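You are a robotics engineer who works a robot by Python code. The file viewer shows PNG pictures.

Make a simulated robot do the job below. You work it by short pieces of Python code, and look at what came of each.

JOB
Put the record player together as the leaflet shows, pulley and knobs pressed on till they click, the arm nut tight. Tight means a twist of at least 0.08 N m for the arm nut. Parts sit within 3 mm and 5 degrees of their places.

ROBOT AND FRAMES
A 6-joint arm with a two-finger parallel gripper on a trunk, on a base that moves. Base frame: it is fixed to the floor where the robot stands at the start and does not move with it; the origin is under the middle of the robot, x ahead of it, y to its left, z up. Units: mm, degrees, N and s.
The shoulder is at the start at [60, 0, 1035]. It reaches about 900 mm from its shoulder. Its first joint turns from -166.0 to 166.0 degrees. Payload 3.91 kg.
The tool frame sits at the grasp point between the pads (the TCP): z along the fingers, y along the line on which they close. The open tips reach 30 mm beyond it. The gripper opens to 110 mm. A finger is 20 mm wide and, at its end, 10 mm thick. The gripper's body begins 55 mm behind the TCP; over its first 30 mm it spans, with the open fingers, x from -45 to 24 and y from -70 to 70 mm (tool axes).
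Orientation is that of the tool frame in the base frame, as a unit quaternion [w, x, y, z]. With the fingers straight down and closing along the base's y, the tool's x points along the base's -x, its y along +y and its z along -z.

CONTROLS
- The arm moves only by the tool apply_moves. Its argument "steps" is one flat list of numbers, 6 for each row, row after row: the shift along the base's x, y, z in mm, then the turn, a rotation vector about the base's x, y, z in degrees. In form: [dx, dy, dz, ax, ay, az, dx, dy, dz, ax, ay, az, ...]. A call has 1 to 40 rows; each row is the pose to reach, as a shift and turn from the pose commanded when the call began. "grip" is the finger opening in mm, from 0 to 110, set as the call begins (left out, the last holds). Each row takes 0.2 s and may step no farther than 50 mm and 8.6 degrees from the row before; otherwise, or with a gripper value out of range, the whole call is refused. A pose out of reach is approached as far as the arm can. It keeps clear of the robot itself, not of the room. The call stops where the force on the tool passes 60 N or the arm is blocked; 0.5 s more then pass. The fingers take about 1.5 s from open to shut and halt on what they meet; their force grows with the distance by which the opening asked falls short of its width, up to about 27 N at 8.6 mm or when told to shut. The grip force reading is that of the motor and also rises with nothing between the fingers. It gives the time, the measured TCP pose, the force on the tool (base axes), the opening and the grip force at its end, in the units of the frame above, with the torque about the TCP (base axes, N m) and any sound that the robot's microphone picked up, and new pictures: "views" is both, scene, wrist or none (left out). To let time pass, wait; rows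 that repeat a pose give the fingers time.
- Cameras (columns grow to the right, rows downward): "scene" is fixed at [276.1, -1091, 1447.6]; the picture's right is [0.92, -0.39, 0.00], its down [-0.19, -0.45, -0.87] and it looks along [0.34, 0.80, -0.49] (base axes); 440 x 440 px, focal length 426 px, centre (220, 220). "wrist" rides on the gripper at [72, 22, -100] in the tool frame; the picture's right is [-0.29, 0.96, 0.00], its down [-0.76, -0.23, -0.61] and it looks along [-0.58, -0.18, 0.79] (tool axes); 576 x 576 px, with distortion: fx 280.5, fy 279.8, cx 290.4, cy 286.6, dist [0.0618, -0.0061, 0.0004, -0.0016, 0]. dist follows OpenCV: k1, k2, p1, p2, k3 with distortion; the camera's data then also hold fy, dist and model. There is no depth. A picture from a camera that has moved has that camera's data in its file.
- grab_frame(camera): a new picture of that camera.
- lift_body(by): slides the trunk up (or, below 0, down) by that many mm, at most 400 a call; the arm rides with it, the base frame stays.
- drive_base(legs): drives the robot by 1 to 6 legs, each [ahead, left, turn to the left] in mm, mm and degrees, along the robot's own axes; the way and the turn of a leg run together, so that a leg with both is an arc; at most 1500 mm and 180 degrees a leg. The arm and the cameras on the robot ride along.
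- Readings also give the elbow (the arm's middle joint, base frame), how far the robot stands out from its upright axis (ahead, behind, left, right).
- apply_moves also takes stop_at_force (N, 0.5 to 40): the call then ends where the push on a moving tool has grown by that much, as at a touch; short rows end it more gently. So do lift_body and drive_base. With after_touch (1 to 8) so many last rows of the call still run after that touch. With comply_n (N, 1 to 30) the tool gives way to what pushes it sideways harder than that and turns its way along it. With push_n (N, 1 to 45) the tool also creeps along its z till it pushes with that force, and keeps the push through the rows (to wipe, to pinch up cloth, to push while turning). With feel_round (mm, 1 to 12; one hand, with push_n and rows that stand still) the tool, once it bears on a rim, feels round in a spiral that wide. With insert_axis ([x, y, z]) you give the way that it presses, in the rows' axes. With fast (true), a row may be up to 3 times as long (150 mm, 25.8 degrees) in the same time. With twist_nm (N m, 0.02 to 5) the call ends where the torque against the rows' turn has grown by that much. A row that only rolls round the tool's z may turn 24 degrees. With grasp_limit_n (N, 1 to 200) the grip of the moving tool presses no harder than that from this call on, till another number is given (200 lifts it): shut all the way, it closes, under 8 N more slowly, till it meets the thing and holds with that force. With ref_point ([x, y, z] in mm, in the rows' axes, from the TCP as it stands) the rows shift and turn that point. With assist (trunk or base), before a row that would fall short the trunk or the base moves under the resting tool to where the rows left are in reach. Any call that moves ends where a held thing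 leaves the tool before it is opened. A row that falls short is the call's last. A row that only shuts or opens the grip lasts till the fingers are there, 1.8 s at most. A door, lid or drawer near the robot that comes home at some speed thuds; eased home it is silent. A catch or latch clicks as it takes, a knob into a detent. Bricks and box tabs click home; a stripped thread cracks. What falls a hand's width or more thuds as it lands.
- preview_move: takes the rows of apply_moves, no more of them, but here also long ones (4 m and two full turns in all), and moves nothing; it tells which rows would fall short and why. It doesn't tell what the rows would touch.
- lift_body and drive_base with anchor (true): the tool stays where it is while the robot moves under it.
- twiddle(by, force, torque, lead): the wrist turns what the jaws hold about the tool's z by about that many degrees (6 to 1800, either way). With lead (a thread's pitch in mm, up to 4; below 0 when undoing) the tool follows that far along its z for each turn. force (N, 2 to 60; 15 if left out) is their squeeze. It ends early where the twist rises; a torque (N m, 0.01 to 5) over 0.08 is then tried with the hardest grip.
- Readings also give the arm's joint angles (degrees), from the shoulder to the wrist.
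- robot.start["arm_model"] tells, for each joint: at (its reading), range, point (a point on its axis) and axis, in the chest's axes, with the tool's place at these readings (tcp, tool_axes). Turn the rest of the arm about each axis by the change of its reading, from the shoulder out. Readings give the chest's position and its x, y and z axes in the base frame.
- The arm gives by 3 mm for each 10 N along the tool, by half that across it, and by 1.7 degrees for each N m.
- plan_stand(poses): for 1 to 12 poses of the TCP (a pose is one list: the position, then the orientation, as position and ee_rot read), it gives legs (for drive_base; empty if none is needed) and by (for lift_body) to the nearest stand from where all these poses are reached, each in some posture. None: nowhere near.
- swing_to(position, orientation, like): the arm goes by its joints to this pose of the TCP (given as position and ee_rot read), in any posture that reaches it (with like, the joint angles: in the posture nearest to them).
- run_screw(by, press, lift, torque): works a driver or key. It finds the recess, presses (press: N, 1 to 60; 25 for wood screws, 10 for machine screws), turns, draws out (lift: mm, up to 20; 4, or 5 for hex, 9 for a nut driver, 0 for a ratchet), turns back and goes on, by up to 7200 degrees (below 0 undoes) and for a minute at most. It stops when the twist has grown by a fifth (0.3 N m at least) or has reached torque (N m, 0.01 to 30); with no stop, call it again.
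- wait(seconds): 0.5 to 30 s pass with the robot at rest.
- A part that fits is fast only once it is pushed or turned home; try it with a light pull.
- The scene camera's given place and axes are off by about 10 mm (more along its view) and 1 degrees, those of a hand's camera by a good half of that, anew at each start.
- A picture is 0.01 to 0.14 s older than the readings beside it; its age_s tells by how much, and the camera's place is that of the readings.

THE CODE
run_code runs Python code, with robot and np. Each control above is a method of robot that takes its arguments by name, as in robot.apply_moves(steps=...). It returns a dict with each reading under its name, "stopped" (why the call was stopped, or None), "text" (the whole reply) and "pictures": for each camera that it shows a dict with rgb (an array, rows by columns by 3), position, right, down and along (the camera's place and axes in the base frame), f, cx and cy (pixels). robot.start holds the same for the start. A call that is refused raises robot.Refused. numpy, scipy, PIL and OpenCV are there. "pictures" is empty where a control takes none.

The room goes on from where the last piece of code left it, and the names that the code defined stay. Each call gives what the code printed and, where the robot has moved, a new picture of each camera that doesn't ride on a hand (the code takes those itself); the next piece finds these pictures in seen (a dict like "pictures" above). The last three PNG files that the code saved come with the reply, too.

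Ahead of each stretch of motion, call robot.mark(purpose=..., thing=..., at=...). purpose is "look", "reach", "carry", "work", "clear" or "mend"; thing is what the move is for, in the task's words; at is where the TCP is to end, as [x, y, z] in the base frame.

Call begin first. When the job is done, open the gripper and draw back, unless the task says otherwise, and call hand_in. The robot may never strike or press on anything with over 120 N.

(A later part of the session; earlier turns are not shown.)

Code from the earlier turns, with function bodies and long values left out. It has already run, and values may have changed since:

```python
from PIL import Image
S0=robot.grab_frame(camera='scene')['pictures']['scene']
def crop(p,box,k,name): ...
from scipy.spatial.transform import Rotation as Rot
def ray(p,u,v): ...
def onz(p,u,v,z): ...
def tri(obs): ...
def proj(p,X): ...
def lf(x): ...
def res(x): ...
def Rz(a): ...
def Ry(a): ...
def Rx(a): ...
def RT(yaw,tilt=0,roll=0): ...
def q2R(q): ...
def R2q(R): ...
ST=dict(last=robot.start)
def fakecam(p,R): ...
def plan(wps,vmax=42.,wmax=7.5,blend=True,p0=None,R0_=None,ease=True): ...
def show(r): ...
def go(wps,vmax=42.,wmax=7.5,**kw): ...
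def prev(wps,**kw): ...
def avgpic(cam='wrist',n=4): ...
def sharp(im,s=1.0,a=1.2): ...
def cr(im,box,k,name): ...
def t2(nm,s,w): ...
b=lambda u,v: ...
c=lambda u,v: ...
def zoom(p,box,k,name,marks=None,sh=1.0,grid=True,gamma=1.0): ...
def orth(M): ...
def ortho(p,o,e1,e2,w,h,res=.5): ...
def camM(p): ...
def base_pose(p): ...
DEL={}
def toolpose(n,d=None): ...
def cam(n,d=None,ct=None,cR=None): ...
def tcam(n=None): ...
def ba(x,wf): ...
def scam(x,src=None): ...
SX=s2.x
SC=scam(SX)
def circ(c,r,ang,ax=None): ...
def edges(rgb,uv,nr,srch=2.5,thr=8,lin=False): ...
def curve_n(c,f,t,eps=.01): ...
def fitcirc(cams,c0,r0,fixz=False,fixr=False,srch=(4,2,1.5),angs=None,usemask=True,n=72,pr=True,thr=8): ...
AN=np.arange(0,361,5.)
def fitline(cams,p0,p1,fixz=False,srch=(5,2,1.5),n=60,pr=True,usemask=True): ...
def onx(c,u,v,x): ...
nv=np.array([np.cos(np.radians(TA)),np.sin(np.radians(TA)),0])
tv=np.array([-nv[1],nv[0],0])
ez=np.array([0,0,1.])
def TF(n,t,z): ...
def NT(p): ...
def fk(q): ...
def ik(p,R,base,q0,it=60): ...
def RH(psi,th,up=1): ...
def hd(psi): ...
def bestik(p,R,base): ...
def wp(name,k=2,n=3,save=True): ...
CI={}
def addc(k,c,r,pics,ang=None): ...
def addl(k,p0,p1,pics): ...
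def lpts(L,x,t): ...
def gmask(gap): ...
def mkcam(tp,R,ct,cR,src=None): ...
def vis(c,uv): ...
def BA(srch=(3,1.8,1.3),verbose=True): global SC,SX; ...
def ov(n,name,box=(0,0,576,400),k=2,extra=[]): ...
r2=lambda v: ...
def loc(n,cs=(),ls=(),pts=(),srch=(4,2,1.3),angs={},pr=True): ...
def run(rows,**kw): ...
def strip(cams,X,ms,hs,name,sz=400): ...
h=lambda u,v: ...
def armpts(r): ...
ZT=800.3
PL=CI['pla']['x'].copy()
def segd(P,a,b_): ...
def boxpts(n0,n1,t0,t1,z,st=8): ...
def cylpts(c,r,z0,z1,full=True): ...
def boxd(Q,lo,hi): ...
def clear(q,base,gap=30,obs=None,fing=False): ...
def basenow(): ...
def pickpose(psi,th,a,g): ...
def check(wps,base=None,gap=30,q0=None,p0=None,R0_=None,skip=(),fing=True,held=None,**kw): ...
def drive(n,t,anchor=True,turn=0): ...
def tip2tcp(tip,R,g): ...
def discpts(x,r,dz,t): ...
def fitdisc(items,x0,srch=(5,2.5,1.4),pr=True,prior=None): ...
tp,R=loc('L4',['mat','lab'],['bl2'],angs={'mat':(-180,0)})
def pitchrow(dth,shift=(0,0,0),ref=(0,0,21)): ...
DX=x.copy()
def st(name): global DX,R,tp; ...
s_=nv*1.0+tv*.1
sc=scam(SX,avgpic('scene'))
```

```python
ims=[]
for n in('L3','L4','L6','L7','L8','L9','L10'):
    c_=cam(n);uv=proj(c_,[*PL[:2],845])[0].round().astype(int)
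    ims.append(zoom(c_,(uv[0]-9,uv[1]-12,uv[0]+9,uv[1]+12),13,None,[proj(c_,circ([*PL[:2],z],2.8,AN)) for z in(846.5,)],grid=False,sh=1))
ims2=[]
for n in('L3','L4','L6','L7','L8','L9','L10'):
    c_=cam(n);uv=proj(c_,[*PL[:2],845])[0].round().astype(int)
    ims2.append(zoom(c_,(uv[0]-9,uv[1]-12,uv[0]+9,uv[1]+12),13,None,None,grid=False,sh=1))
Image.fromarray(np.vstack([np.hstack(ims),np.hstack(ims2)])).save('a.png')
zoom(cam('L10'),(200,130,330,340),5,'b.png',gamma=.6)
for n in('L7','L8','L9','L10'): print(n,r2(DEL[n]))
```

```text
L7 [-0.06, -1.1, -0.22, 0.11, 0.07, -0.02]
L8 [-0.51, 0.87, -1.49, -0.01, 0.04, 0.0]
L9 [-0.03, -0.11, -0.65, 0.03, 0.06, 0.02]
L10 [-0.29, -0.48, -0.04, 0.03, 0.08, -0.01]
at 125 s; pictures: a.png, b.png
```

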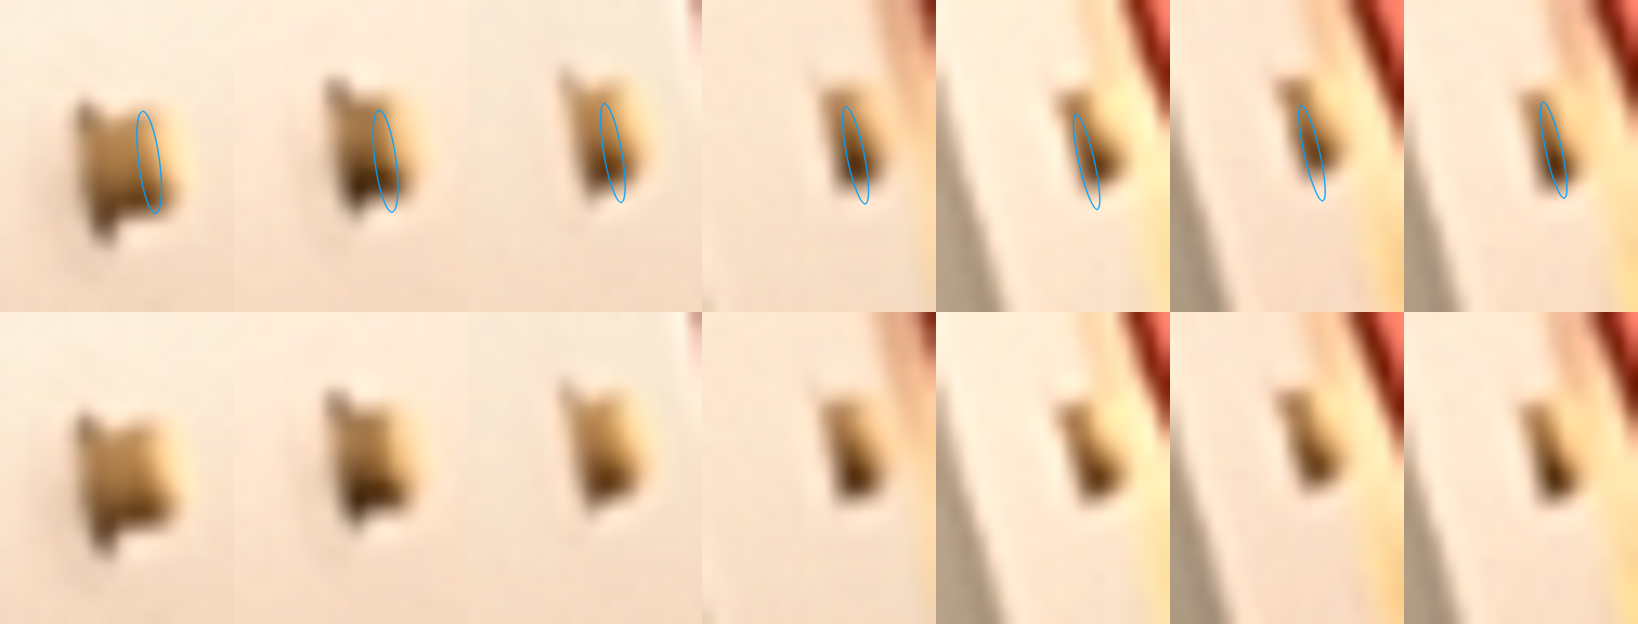

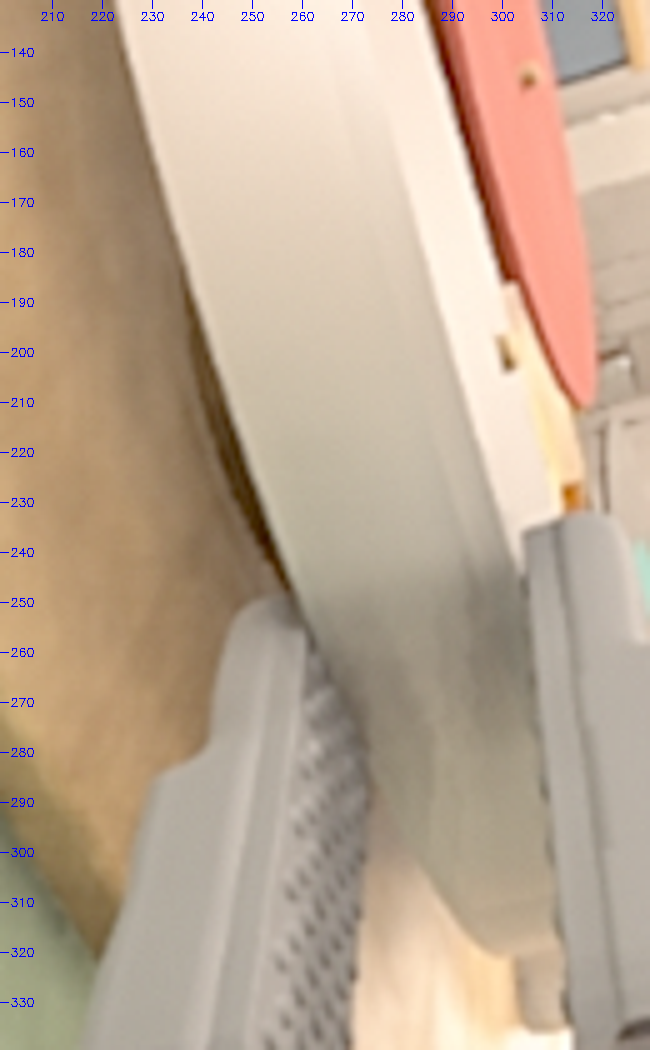

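```python
ims=[]
for n in('L3','L6','L7','L8','L9','L10'):
    c_=cam(n);uv=proj(c_,TF(778,-379,804))[0].round().astype(int)
    ims.append(zoom(c_,(uv[0]-22,uv[1]-15,uv[0]+22,uv[1]+45),6,None,None,grid=False,sh=1))
Image.fromarray(np.hstack(ims)).save('a.png')
sc=scam(SX,avgpic('scene'))
df=np.abs(sc['rgb'].astype(int)-S0['rgb'].astype(int)).max(2)
Image.fromarray(np.clip(df*4,0,255).astype(np.uint8)[200:400,150:420]).resize((1080,800),Image.NEAREST).save('b.png')
for nm,im in(('S0',scam(SX,S0)),('now',sc)):
    print(nm);fitcirc([im],CI['rec']['x'][:3],87.3,fixz=True,srch=(2,1.3));fitcirc([im],CI['mat']['x'][:3],88,fixz=True,srch=(2,1.3))
    q=fitline([im],TF(389,-400,804),TF(390,-780,804),fixz=True,srch=(2,1.3))
```

```text
S0
c [675.69, -520.32, 832.12] dia 174.64 med 0.09 [72]
c [861.53, -461.4, 833.02] dia 175.80 med 0.12 [72]
[ 491.6 -267.3  804. ] [ 605.3 -629.9  804. ] ang -72.59 med 0.07 [60]
now
c [675.85, -520.37, 832.12] dia 174.72 med 0.09 [72]
c [861.67, -461.45, 833.02] dia 176.05 med 0.10 [72]
[ 492.3 -267.   804. ] [ 605.3 -629.9  804. ] ang -72.71 med 0.08 [60]
at 125 s; pictures: a.png, b.png
```

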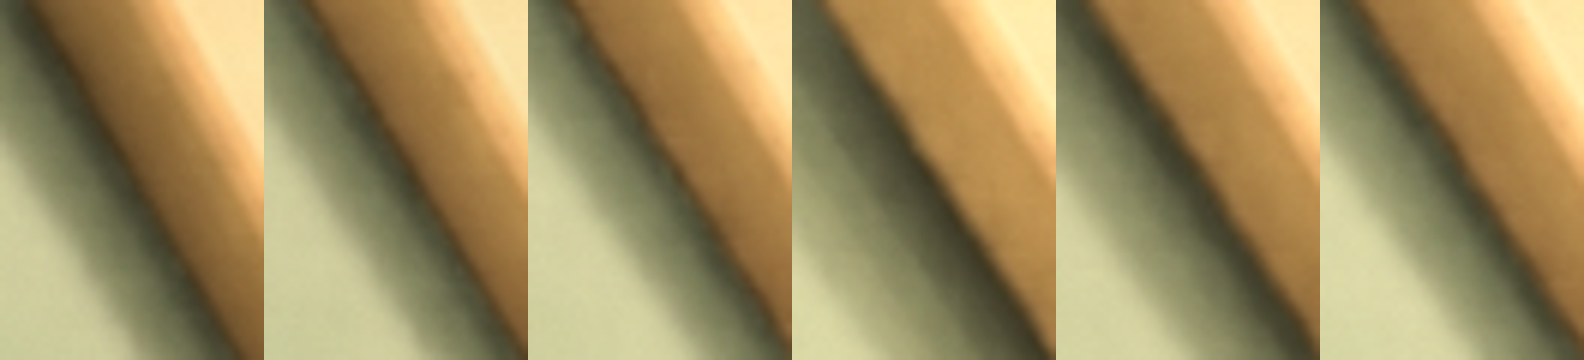

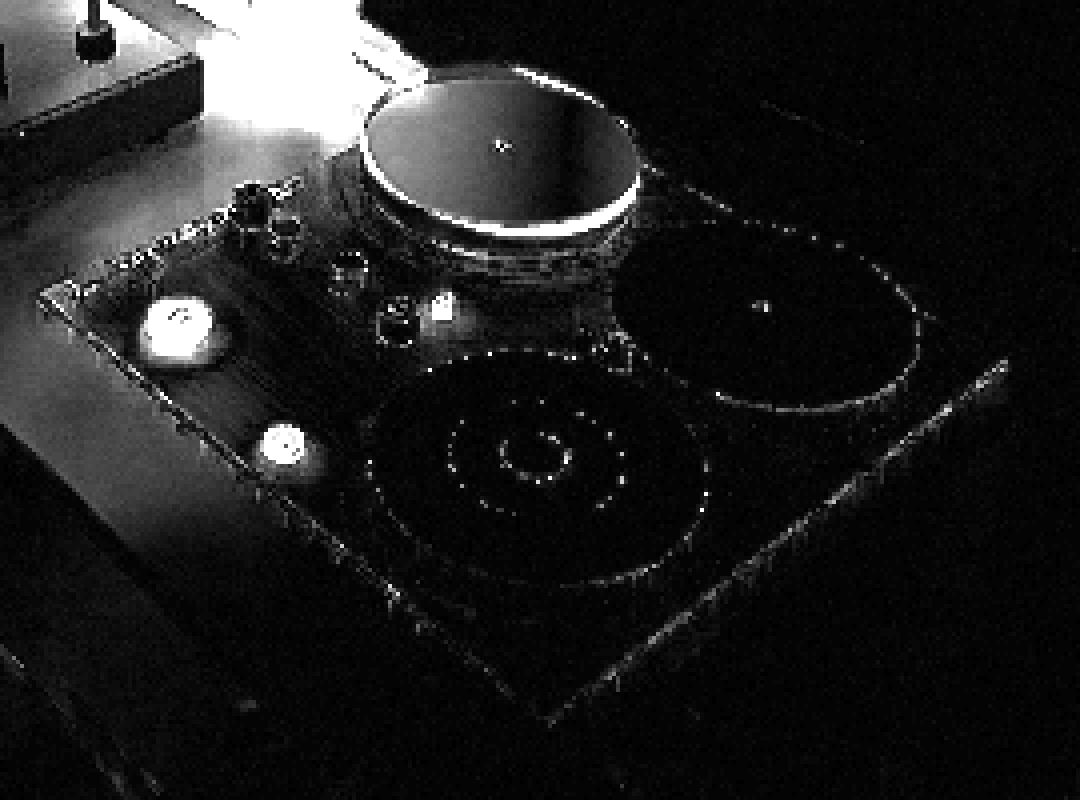

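```python
robot.mark(purpose='mend',thing='platter',at=[764.,-157.,870.])
def st(name):
    global DX,tp,R
    r=ST['last'];wp(name,save=False);tp,R=loc(name,['mat','lab'],['bl2'],angs={'mat':(-180,0)},pr=False);cL=cam(name)
    DX=fitdisc([(cL,PL[3],0,None),(cL,PL[3],-22.1,(40,170))],DX,srch=(6,3,1.5))
    Fm=r.get('mean force',r['contact_force']);Mn=np.dot(r['moment'],nv)
    print('  hand tilt %.2f z %.1f'%(np.degrees(np.arcsin(-R[2,2])),tp[2]),'Fntz',NT(np.array(Fm)),'Mn %.2f S %.2f'%(Mn,Mn-.057*Fm[2]),'disc tilt n %.2f t %.2f'%(np.dot(np.r_[DX[3:],0],nv),np.dot(np.r_[DX[3:],0],tv)),'bodyclr %.1f'%((tp+R@[0,-53.5,-55])[2]-ZT),'a %.1f'%(PL[3]-((DX[:3]-tp)@R[:,2]-30)))
r=run([pitchrow(-.9,-nv*.3),pitchrow(-1.8,-nv*.5+ez*.3),pitchrow(-1.8,-nv*.5+ez*.3),pitchrow(-1.8,-nv*.5+ez*.3)]);st('L11')
```

```text
t 126.3 p [765.1, -158.1, 850.7] F [1.0, -1.8, -1.3] M [0.15, -0.03, 0.0] gap 22.0 gf 27.2 J [-20.5, 89.2, 0.0, 31.0, -83.0, 88.1, -149.8] | stop: None
   > mean force: [-0.26, -0.8, -1.61]
   > joints allow a turn about the tool's z of: [320.0, -20.0]
   cmd-meas [-0.7  0.6 -1.3] [ 0.  -0.  -0.2]
disc [800.35, -263.87, 844.95, 7.16, 2.56] nt [ 687.4 -487.5  844.9] med 0.09 [44, 44]
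  hand tilt 7.12 z 848.5 Fntz [-0.5 -0.7 -1.6] Mn 0.13 S 0.23 disc tilt n 7.60 t 0.34 bodyclr 2.0 a 10.8
at 126 s; pictures: scene
```

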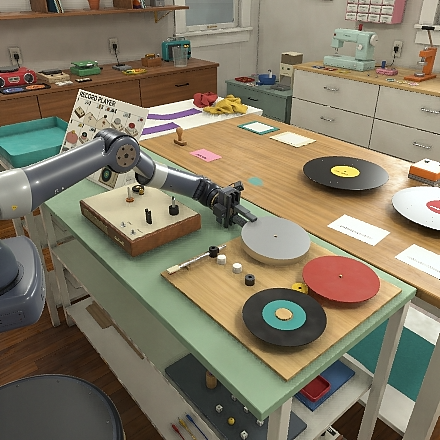

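```python
Ms=[];Fs=[]
for i in range(4):
    r=robot.wait(seconds=.5);Ms.append(r['moment']);Fs.append(r['mean force'])
ST['last']=r
print(np.round(NT(np.mean(Fs,0)),2).tolist(),np.round(NT(np.mean(Ms,0)),3).tolist())
zoom(scam(SX,S0),(330,230,440,330),11,'a.png',[proj(SC,np.linspace(TF(n,-400,z),TF(n,-900,z),20)) for n,z in((815,ZT),)],sh=0)
zoom(cam('K'),(0,270,200,400),6,'b.png')
back=fitline([SC,cam('p1'),cam('K'),cam('B')],TF(820,-150,ZT),TF(820,200,ZT),srch=(8,4,2));print([NT(q) for q in back])
zoom(cam('p1'),(490,250,576,400),8,'c.png')
```

```text
[1.15, -1.54, -1.24] [0.063, -0.067, 0.042]
[823.9  96.5 808.6] [721.1 431.1 808.6] ang 107.08 med 0.08 [60, 12, 26, 6]
[array([ 815.9, -150. ,  808.6]), array([816. , 200. , 808.6])]
at 128 s; pictures: scene, a.png, b.png, c.png
```

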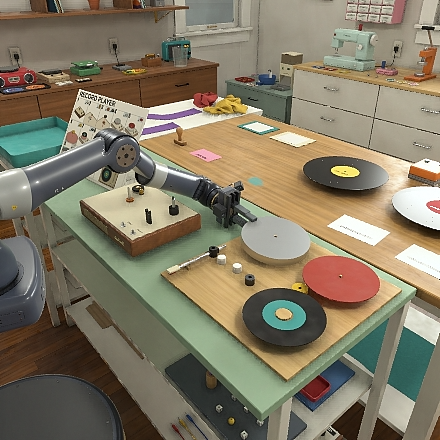

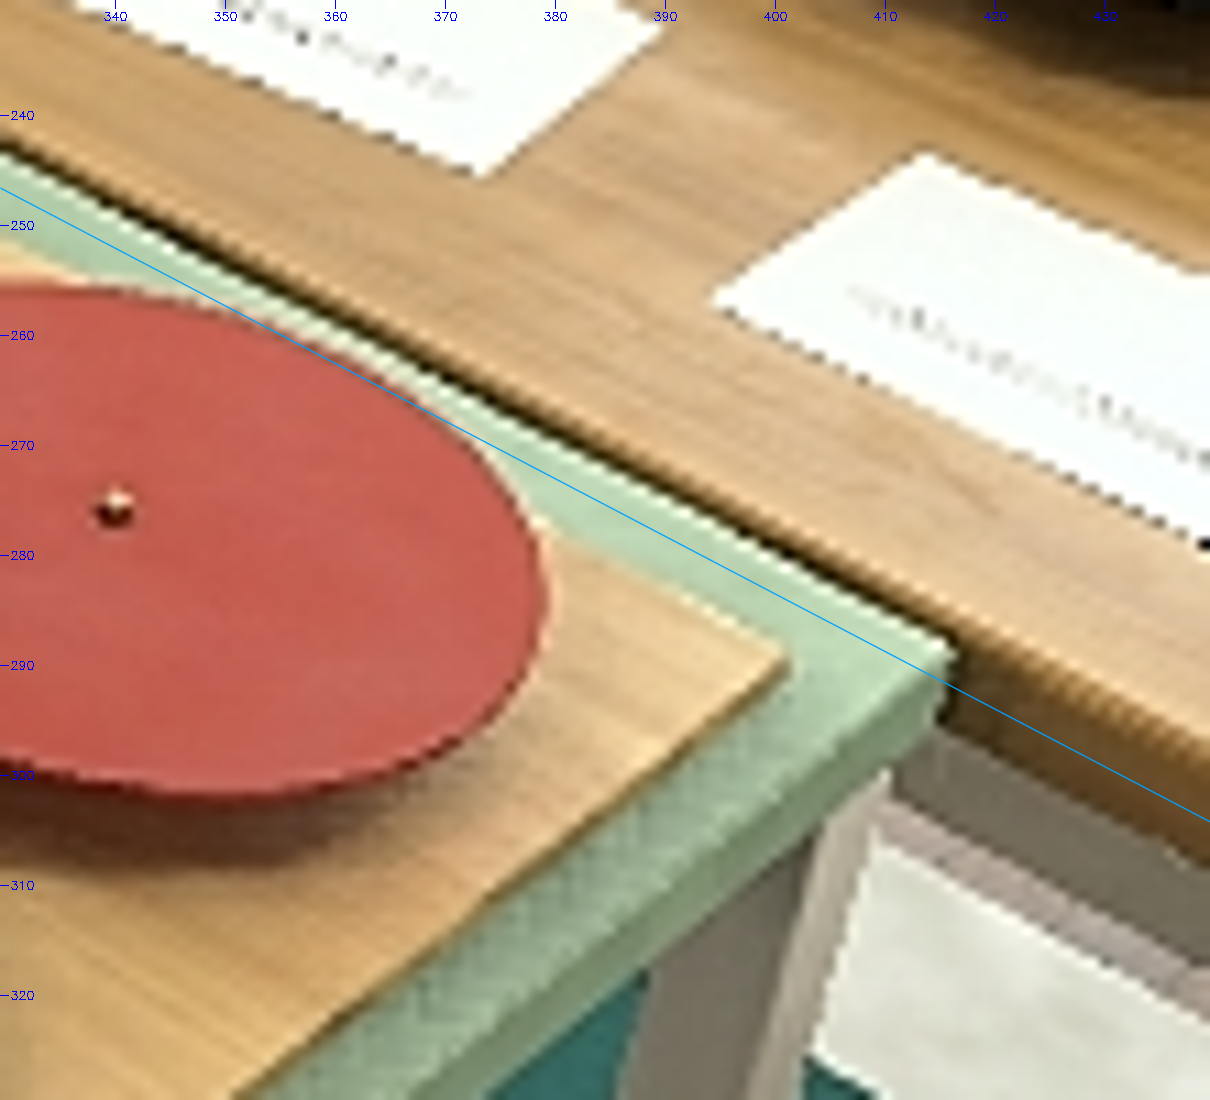

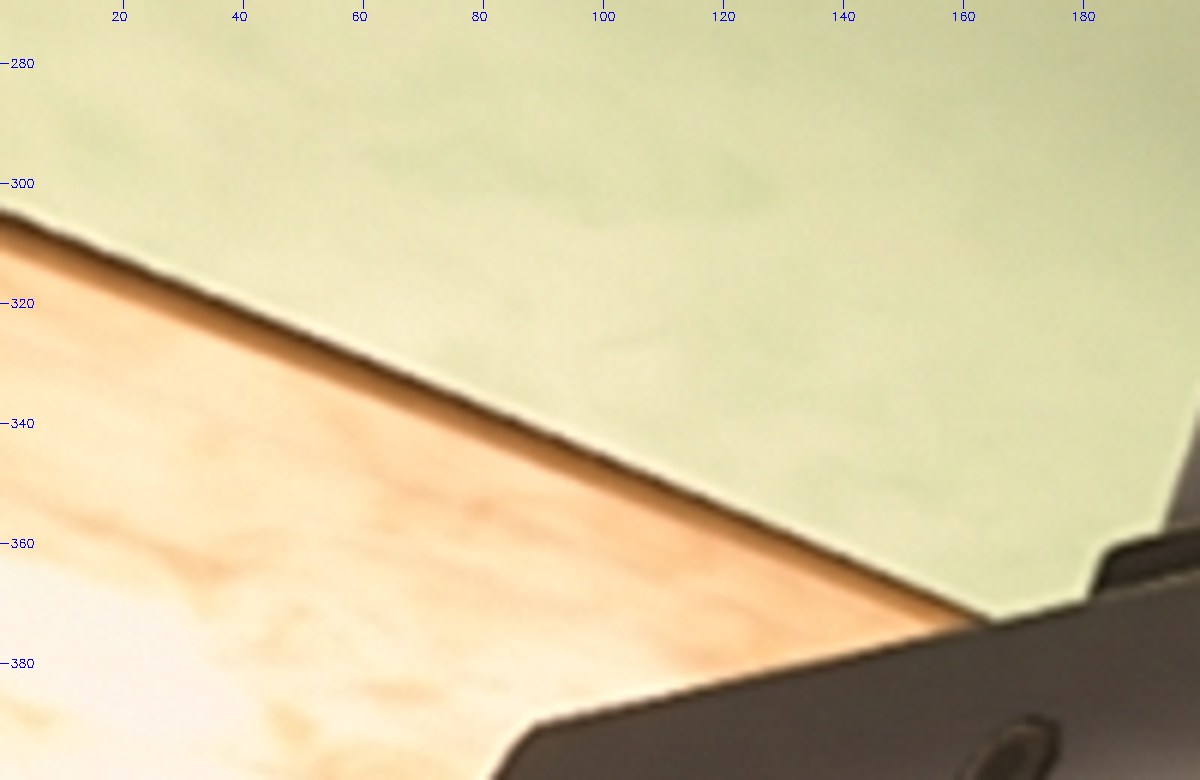

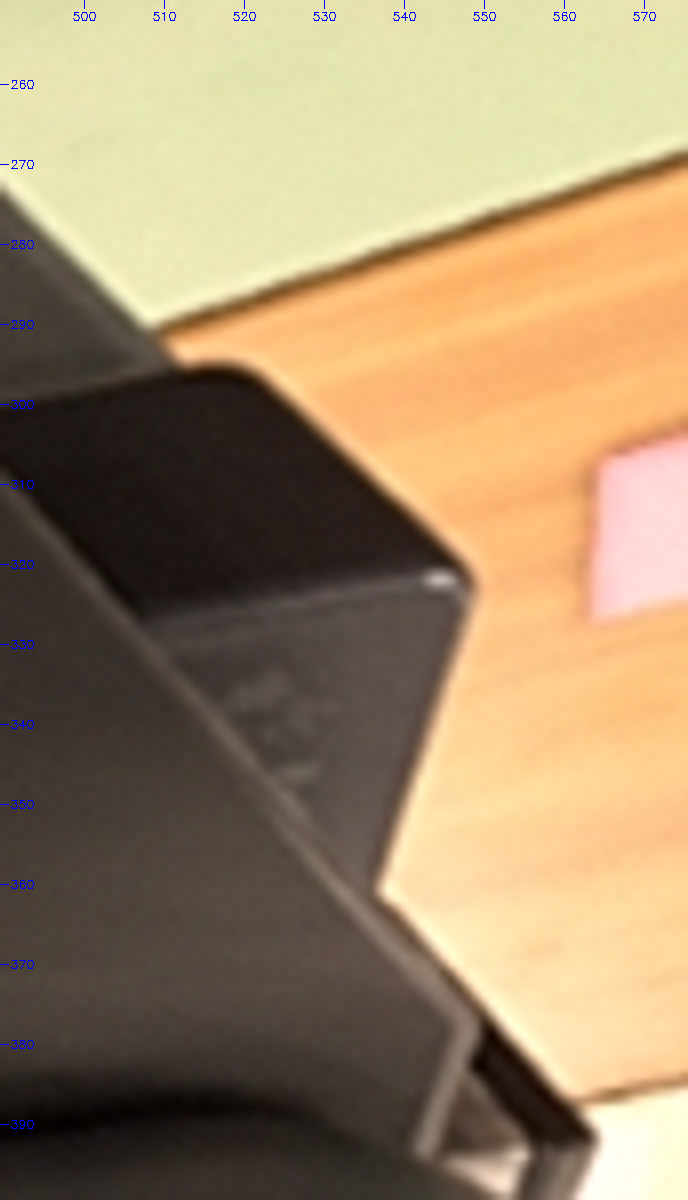

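```python
s_=nv*.2-tv*.3
r=run([pitchrow(.6,s_*.5),pitchrow(1.2,s_),pitchrow(1.8,s_+ez*.3),pitchrow(1.8,s_+ez*.3),pitchrow(1.8,s_+ez*.3),pitchrow(1.8,s_+ez*.3)]);st('L12')
```

```text
t 129.6 p [765.1, -158.1, 850.7] F [0.1, -1.3, 2.5] M [0.75, 0.29, 0.02] gap 22.0 gf 27.5 J [-20.5, 89.3, 0.0, 30.8, -83.0, 88.1, -149.8] | stop: None
   > mean force: [0.73, -1.42, 2.75]
   > joints allow a turn about the tool's z of: [320.0, -20.0]
   cmd-meas [-0.4  0.4 -1.7] [-1.7 -0.6 -0.2]
disc [800.17, -263.87, 845.06, 7.14, 2.54] nt [ 687.2 -487.5  845.1] med 0.10 [44, 45]
  hand tilt 7.10 z 848.6 Fntz [ 0.3 -1.6  2.8] Mn 0.80 S 0.65 disc tilt n 7.57 t 0.33 bodyclr 2.0 a 10.8
at 130 s; pictures: scene
```

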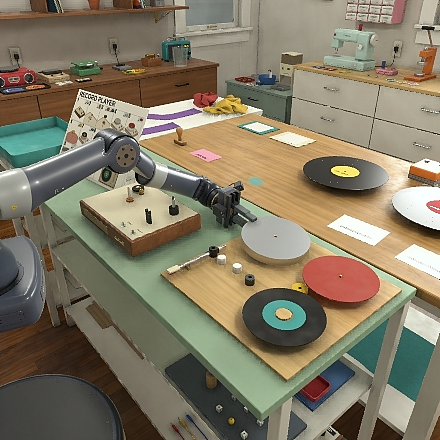

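```python
r=run([pitchrow(0,ez*2.5),pitchrow(.3,ez*5),pitchrow(.8,ez*7),pitchrow(1.5,ez*8.5),pitchrow(1.5,ez*8.5),pitchrow(1.5,ez*8.5),pitchrow(1.5,ez*8.5)],stop_at_force=18)
def st2(name):
    """pose from readings only; the board may be off the table"""
    global DX,tp,R,DT_
    r=ST['last'];wp(name,save=False);DEL[name]=np.array([-.6,-.3,-.2,.07,.04,-.02]);tp,R=toolpose(name);cL=cam(name)
    x0=np.r_[tp+R@DT_[:3],(Rot.from_rotvec(np.cross(ez,R@DT_[3:]))).as_rotvec()[:2]*57.3]
    DX=fitdisc([(cL,PL[3],0,None),(cL,PL[3],-22.1,(40,170))],x0,srch=(9,4,1.5),pr=False)
    nrm=Rot.from_rotvec(np.radians([DX[3],DX[4],0])).as_matrix()[:,2];DT_=np.r_[R.T@(DX[:3]-tp),R.T@nrm]
    Fm=np.array(r.get('mean force',r['contact_force']));Mn=np.dot(r['moment'],nv)
    print('  hand tilt %.2f z %.1f'%(np.degrees(np.arcsin(-R[2,2])),tp[2]),'Fntz',NT(Fm),'Mn %.2f Mg %.2f'%(Mn,Mn+.02*Fm[2]),'disc',NT(DX),'tilt n %.2f t %.2f'%(np.dot(np.r_[DX[3:],0],nv),np.dot(np.r_[DX[3:],0],tv)),'delta %.2f'%np.degrees(DT_[5]),'bodyclr %.1f'%((tp+R@[0,-53.5,-55])[2]-ZT),'inhand',r2(DT_[:3]))
    zoom(cL,(130,0,380,360),3,'a.png',[proj(cL,discpts(DX,PL[3],z,AN)) for z in(0,-22.1)])
tp,R=toolpose('L12');nrm=Rot.from_rotvec(np.radians([DX[3],DX[4],0])).as_matrix()[:,2];DT_=np.r_[R.T@(DX[:3]-tp),R.T@nrm];print(DT_)
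st2('L13')
```

```text
t 131.2 p [764.7, -156.6, 853.4] F [0.2, -1.3, -9.7] M [0.37, 0.1, -0.01] gap 22.1 gf 26.8 J [-20.6, 89.6, 0.0, 30.8, -84.9, 89.4, -149.5] | stop: None
   > mean force: [-0.09, -0.29, -8.84]
   > joints allow a turn about the tool's z of: [320.0, -20.0]
   cmd-meas [-0.  -1.   3.6] [-0.9 -0.3 -0. ]
[ -1.5  10.3 111.2  -0.    1.    0. ]
  hand tilt 4.72 z 853.2 Fntz [-0.2 -0.3 -8.8] Mn 0.38 Mg 0.21 disc [ 691.3 -481.5  853. ] tilt n 7.23 t 0.22 delta 2.51 bodyclr 4.1 inhand [3.15, 8.56, 106.43]
at 131 s; pictures: scene, a.png
```

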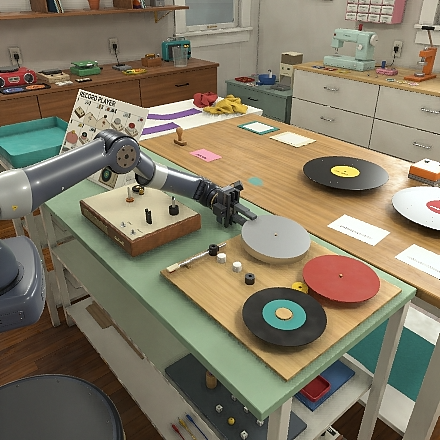

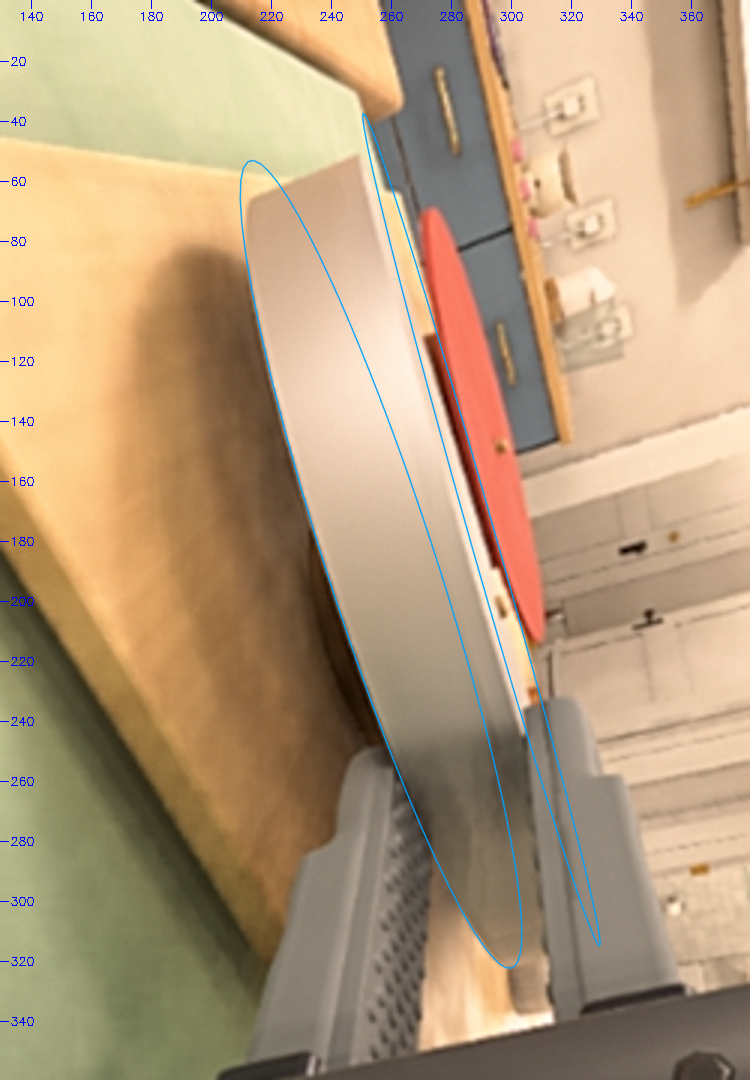

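```python
cL=cam('L13');sc=scam(SX,avgpic('scene'))
xs=fitdisc([(sc,PL[3],0,None),(sc,PL[3],-22.1,(200,280))],np.array([799.5,-263,848,7.7,2.7]),srch=(2.5,1.5,1.3))
xw=fitdisc([(cL,PL[3],0,(30,170)),(cL,PL[3],-22.1,(30,170)),(cL,PL[3],0,(250,340))],xs,srch=(2.5,1.5,1.3))
for x in(xs,xw): print('tilt n %.2f t %.2f'%(np.dot(np.r_[x[3:],0],nv),np.dot(np.r_[x[3:],0],tv)))
zoom(cL,(130,0,380,360),3,'a.png',[proj(cL,discpts(xw,PL[3],z,AN)) for z in(0,-22.1)])
zoom(cL,(230,180,330,330),7,'b.png',gamma=.8)
zoom(sc,(150,190,330,300),7,'c.png',sh=0)
```

```text
disc [799.7, -262.99, 849.33, 8.01, 2.8] nt [ 687.  -486.5  849.3] med 0.09 [87, 49]
disc [799.57, -263.2, 849.56, 7.78, 2.89] nt [ 686.8 -486.7  849.6] med 0.08 [25, 46, 49]
tilt n 8.48 t 0.32
tilt n 8.29 t 0.47
at 131 s; pictures: a.png, b.png, c.png
```

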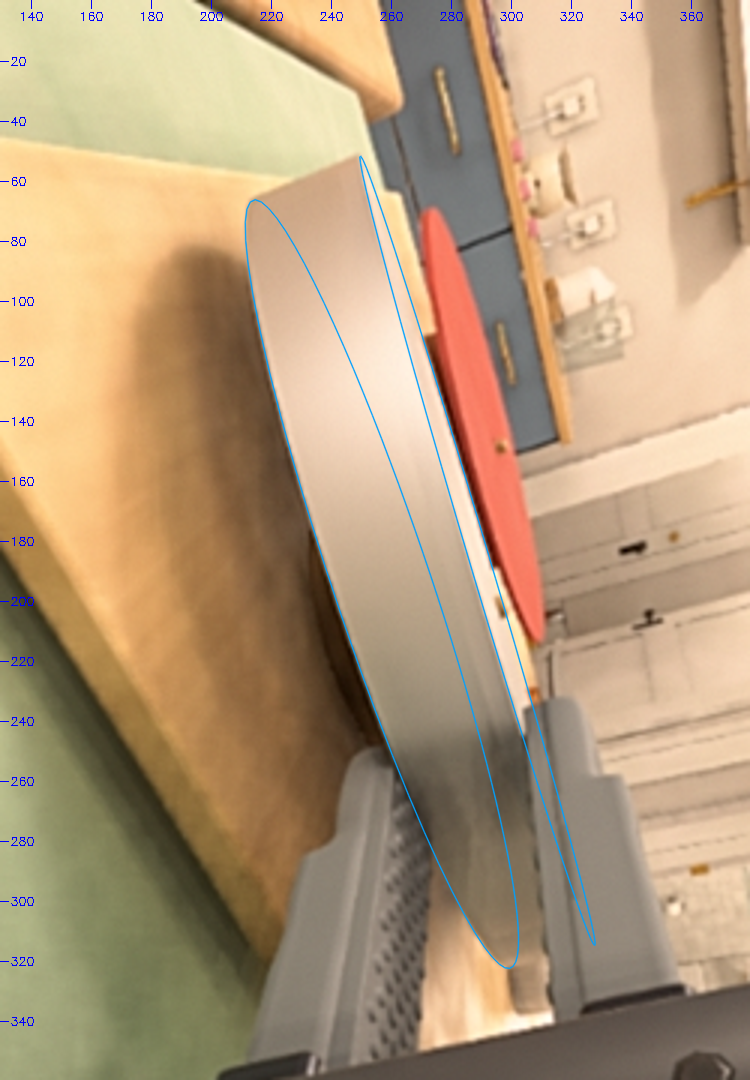

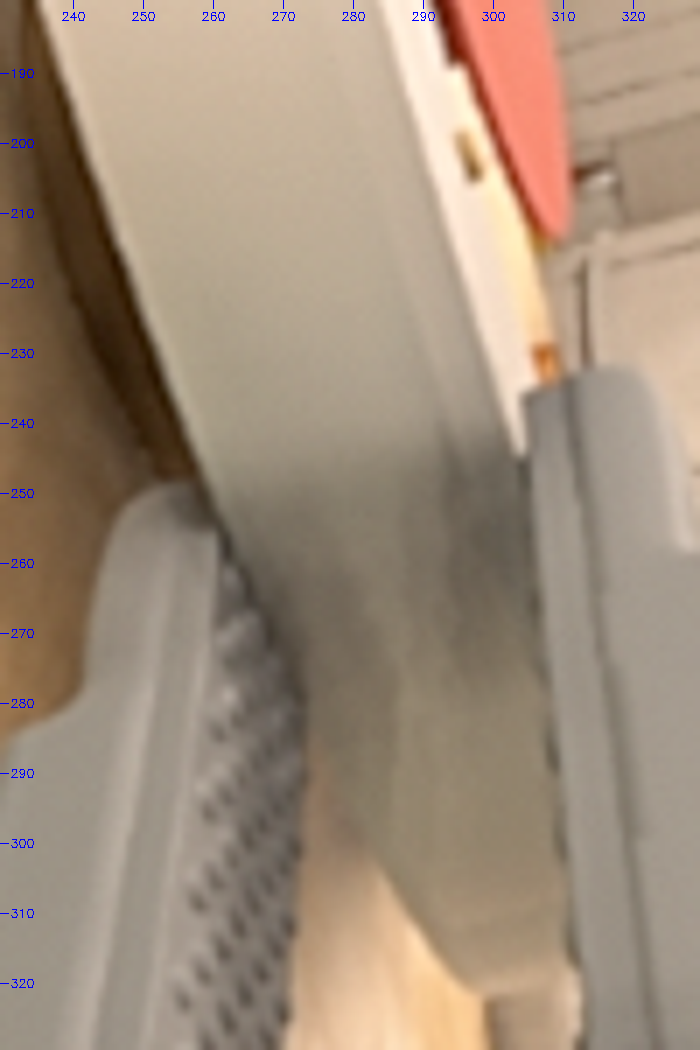

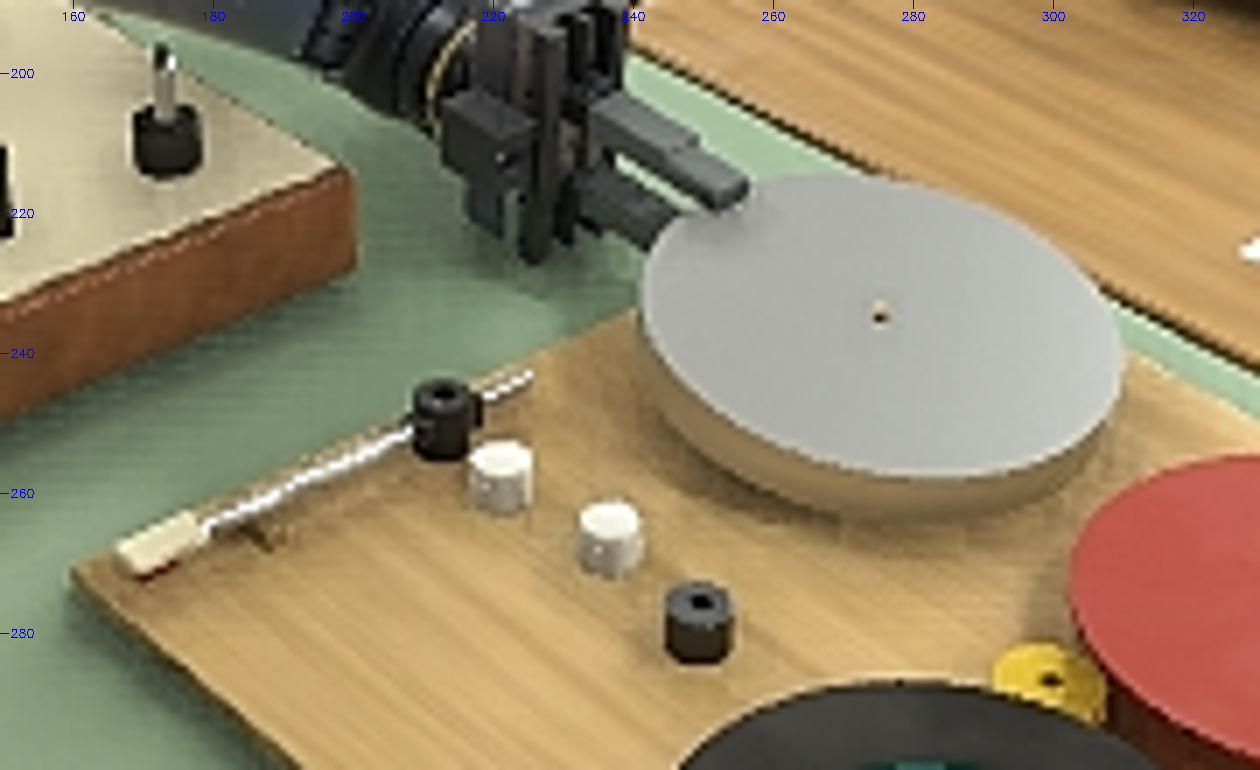

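```python
DX=xw.copy()
def st3(name,pic=True):
    global DX,tp,R
    r=ST['last'];wp(name,save=False);DEL[name]=np.array([-.6,-.3,-.2,.07,.04,-.02]);tp,R=toolpose(name);cL=cam(name);sc=scam(SX,avgpic('scene'))
    DX=fitdisc([(sc,PL[3],0,None),(sc,PL[3],-22.1,(200,280))],DX,srch=(3,1.5,1.3),pr=False)
    kb=fitcirc([sc],[*CI['kB']['x'][:2],827],10.5,fixr=True,fixz=True,srch=(2,1.3),pr=False)
    Fm=np.array(r.get('mean force',r['contact_force']));Mn=np.dot(r['moment'],nv)
    print('  hand tilt %.2f roll %.2f z %.1f'%(np.degrees(np.arcsin(-R[2,2])),np.degrees(R[2,0]),tp[2]),'Fntz',NT(Fm),'Mn %.2f Mg %.2f Mt %.2f'%(Mn,Mn+.02*Fm[2],np.dot(r['moment'],tv)),'disc',NT(DX),'tilt n %.2f t %.2f'%(np.dot(np.r_[DX[3:],0],nv),np.dot(np.r_[DX[3:],0],tv)),'bodyclr %.1f'%((tp+R@[0,-53.5,-55])[2]-ZT))
    if pic: zoom(cL,(130,0,380,360),3,'a.png');zoom(cL,(230,180,330,280),8,'b.png')
Ms=[];Fs=[]
for i in range(6):
    r=robot.wait(seconds=.6);Ms.append(r['moment']);Fs.append(r['mean force']);print(NT(np.array(Fs[-1])),r2(NT(np.array(Ms[-1]))))
ST['last']=r;st3('L14')
```

```text
[-0.  -0.8 -8.7] [0.39, 0.03, -0.01]
[ 0.2 -0.9 -9. ] [0.41, -0.01, 0.01]
[-0.4 -0.7 -8.8] [0.4, -0.01, 0.0]
[-0.1 -0.9 -8.7] [0.38, 0.02, 0.0]
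[ 0.1 -0.7 -8.7] [0.38, 0.01, 0.01]
[ 0.4 -0.8 -8.5] [0.37, 0.03, 0.02]
  hand tilt 4.64 roll -0.01 z 853.2 Fntz [ 0.4 -0.8 -8.5] Mn 0.37 Mg 0.20 Mt 0.03 disc [ 687.1 -486.4  849.4] tilt n 8.51 t 0.28 bodyclr 4.1
at 135 s; pictures: scene, a.png, b.png
```

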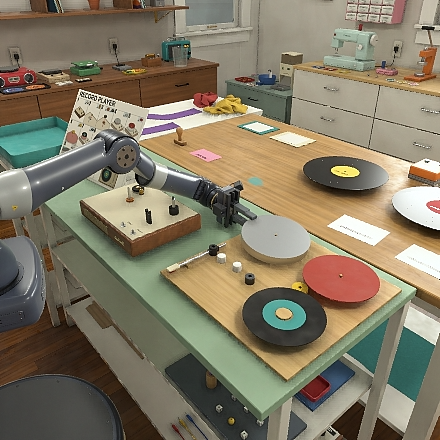

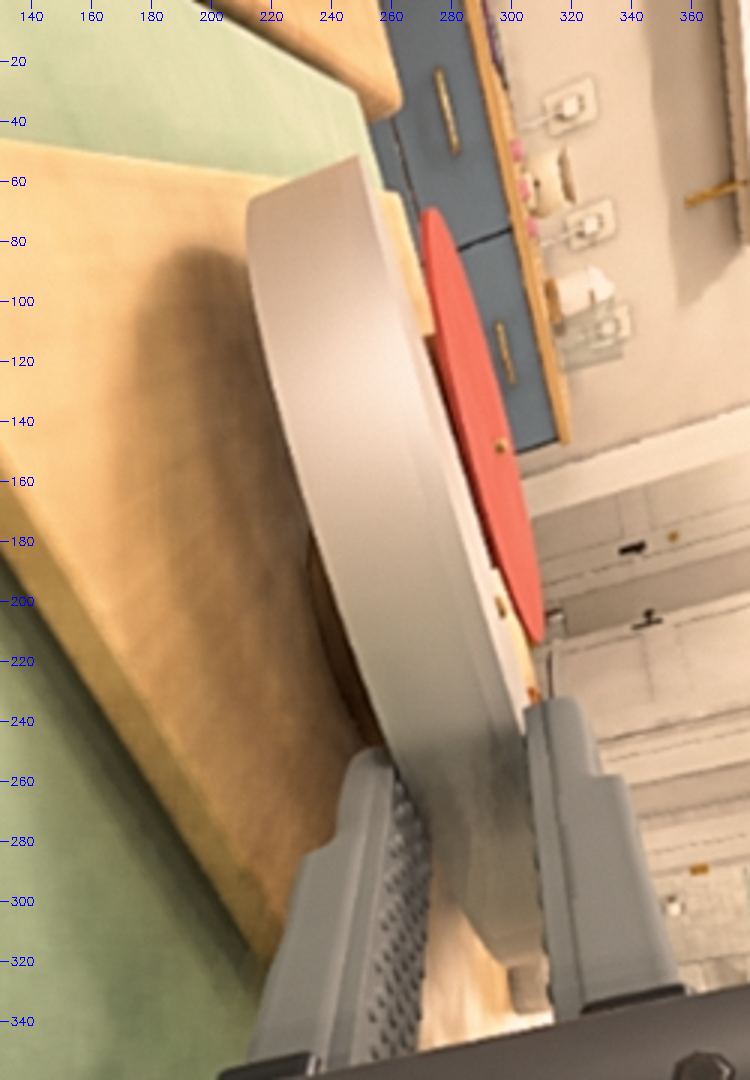

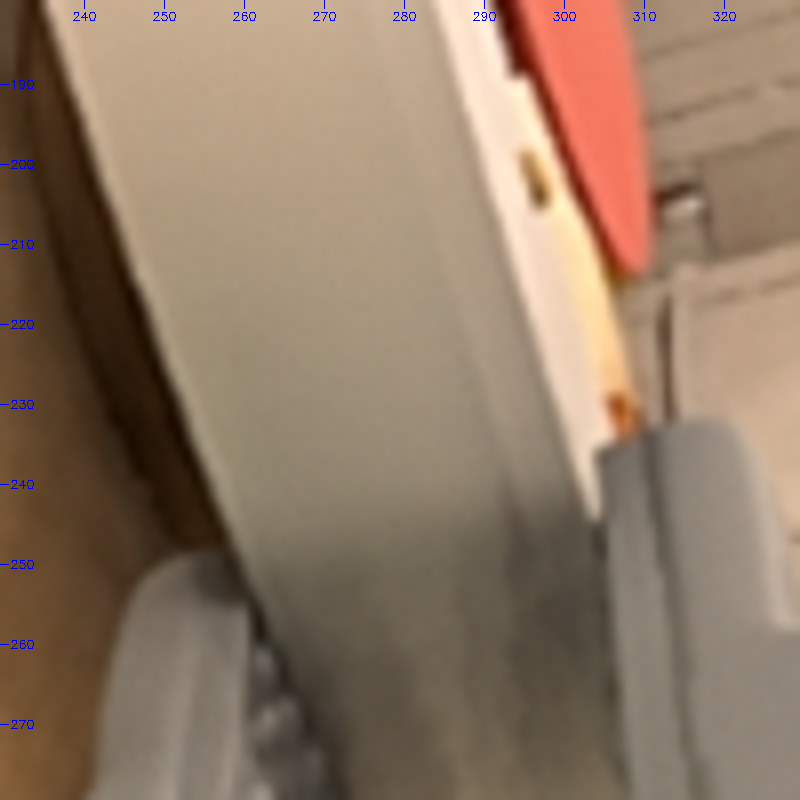

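```python
rows=[pitchrow(-1.2,-ez*2),pitchrow(-2.6,-ez*4.5),pitchrow(-4,-ez*7),pitchrow(-5.4,-ez*9),pitchrow(-6.8,-ez*10.7),pitchrow(-8,-ez*12),pitchrow(-8,-ez*12)]
r=run(rows)
r=run([[0,0,0,0,0,0]]*2,grip=29)
r=robot.wait(seconds=8);ST['last']=r;print(r['mean force'],r['moment'])
DX=np.array([799,-262,844,3,1.])
st3('L15')
```

```text
t 136.3 p [765.4, -157.0, 850.6] F [-0.5, 1.4, 3.9] M [-0.55, -0.19, -0.08] gap 22.3 gf 27.3 J [-20.4, 87.5, 0.0, 32.0, -79.7, 86.3, -150.4] | stop: None
   > joints allow a turn about the tool's z of: [320.0, -20.0]
   cmd-meas [-0.6 -1.  -2.7] [0.8 0.5 0.2]
t 137.2 p [765.4, -157.7, 846.5] F [0.5, 0.0, -0.1] M [-0.01, 0.0, 0.02] gap 29.5 gf 0.5 J [-20.2, 87.2, 0.0, 32.3, -78.7, 85.8, -150.6] | stop: None
   > mean force: [0.27, 0.14, 0.94]
   > joints allow a turn about the tool's z of: [320.0, -20.0]
   cmd-meas [-0.6 -0.3  1.4] [-0.2 -0.1  0.2]
[0.12, -0.05, -0.44] [0.0, 0.0, 0.04]
  hand tilt 11.88 roll -0.14 z 846.8 Fntz [ 0.1 -0.1 -0.4] Mn 0.00 Mg -0.01 Mt 0.00 disc [ 687.1 -484.3  843.5] tilt n 3.79 t -0.39 bodyclr 5.4
at 145 s; pictures: scene, a.png, b.png
```

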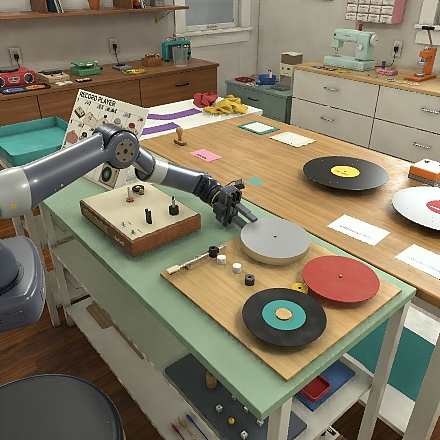

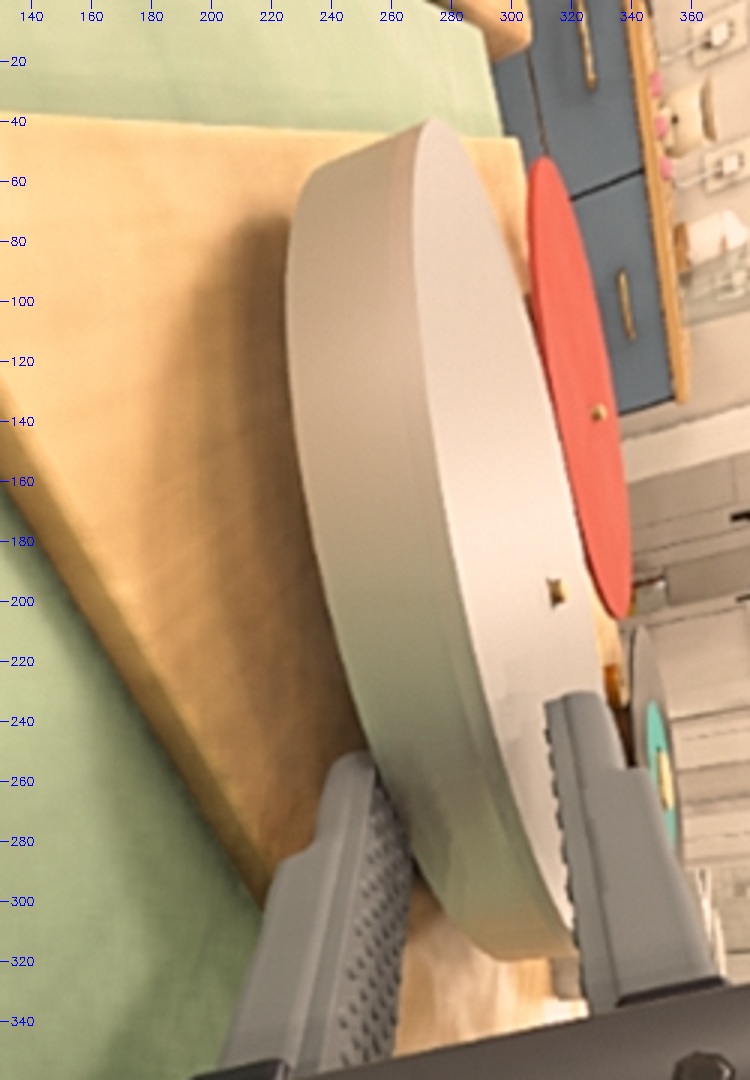

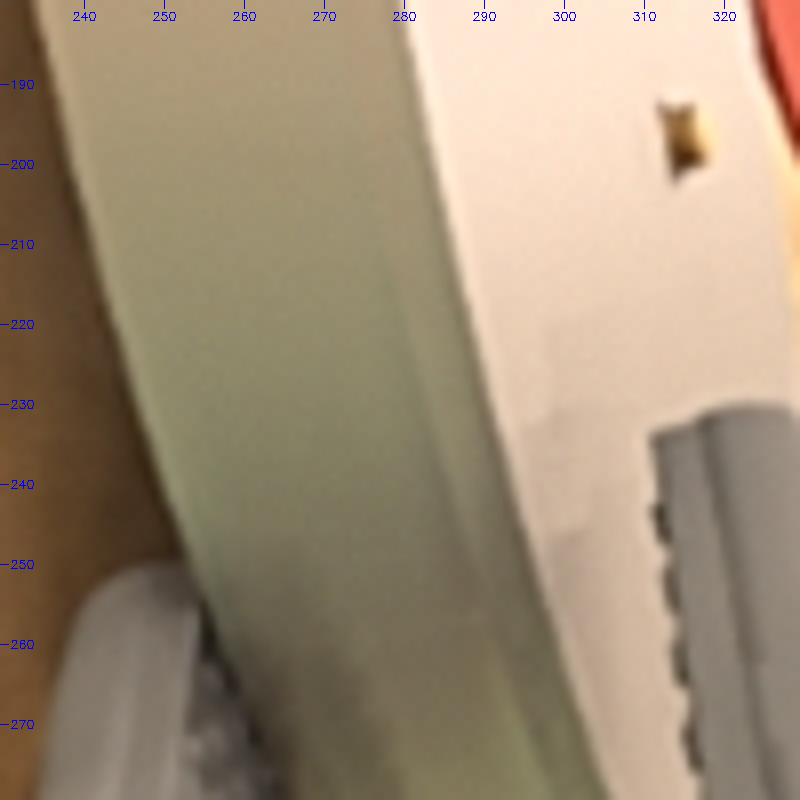

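```python
sc=scam(SX,avgpic('scene'))
rc=fitcirc([sc],CI['rec']['x'][:3],87.3,fixz=True,srch=(2,1.3));mc=fitcirc([sc],CI['mat']['x'][:3],88,fixz=True,srch=(2,1.3))
ad=fitcirc([sc],CI['ada']['x'][:3],18.7,fixz=True,fixr=True,srch=(2,1.3),angs=[(-20,170)]);print(NT(rc),NT(mc),NT(ad),NT(CI['ada']['x']))
q=fitline([sc],TF(385,-273.6,856.4),TF(588,-271.6,856.4),fixz=True,srch=(2,1.3));q0=fitline([scam(SX,S0)],TF(385,-273.6,856.4),TF(588,-271.6,856.4),fixz=True,srch=(2,1.3))
print('arm clearance at the lowest platter pose',clear(np.array([-20.6,89.6,30.8,-84.9,89.4,-149.5]),basenow(),22,['plinth','pivot','table']))
A_=NT(CI['ada']['x'])[:2];Rc_=NT(rc)[:2];Mc_=NT(mc)[:2]
for az in(70,75,80,85,90):
    c_=np.array([np.cos(np.radians(az)),np.sin(np.radians(az))]);w_=np.array([c_[1],-c_[0]]);best=None
    for sft in np.arange(-8,8,.25):
        ctr=A_+w_*sft
        P=np.array([ctr+c_*sg*y+w_*x for sg in(1,-1) for y in np.linspace(20.5,30.5,5) for x in(-10,10)])
        m=(np.linalg.norm(P-Rc_,axis=1).min()-87.3,np.linalg.norm(P-Mc_,axis=1).min()-87.8)
        if best is None or min(m)>min(best[1]): best=(sft,m)
    print(az,best[0],r2(best[1]))
cE=cam('E');cL=cam('L14')
for rr in(35,40,45,50,55): print(rr,end=' ')
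zoom(cL,(200,140,290,290),7,'a.png',[proj(cL,circ([*PL[:2],812],rr,AN)) for rr in(25,35,45)],gamma=.6)
```

```text
c [675.72, -520.41, 832.12] dia 174.62 med 0.10 [72]
c [861.53, -461.56, 833.02] dia 175.96 med 0.10 [72]
c [762.96, -445.24, 819.17] dia 37.40 med 0.10 [68]
[ 492.8 -696.1  832.1] [ 687.7 -694.5  833. ] [ 598.3 -649.9  819.2] [ 597.6 -649.9  819.2]
[ 448.5 -148.5  856.4] [642.2 -87.7 856.4] ang 17.43 med 0.14 [60]
[ 448.5 -148.5  856.4] [641.9 -86.7 856.4] ang 17.70 med 0.12 [60]
arm clearance at the lowest platter pose {'plinth': (9.8, 'fore'), 'pivot': (16.6, 'fore'), 'table': (5.1, 'body')}
70 1.25 [1.25, 1.38]
75 -0.75 [1.38, 1.53]
80 -2.75 [1.55, 1.44]
85 -5.25 [1.31, 1.31]
90 -7.75 [1.14, 1.18]
35 40 45 50 55
at 145 s; pictures: a.png
```

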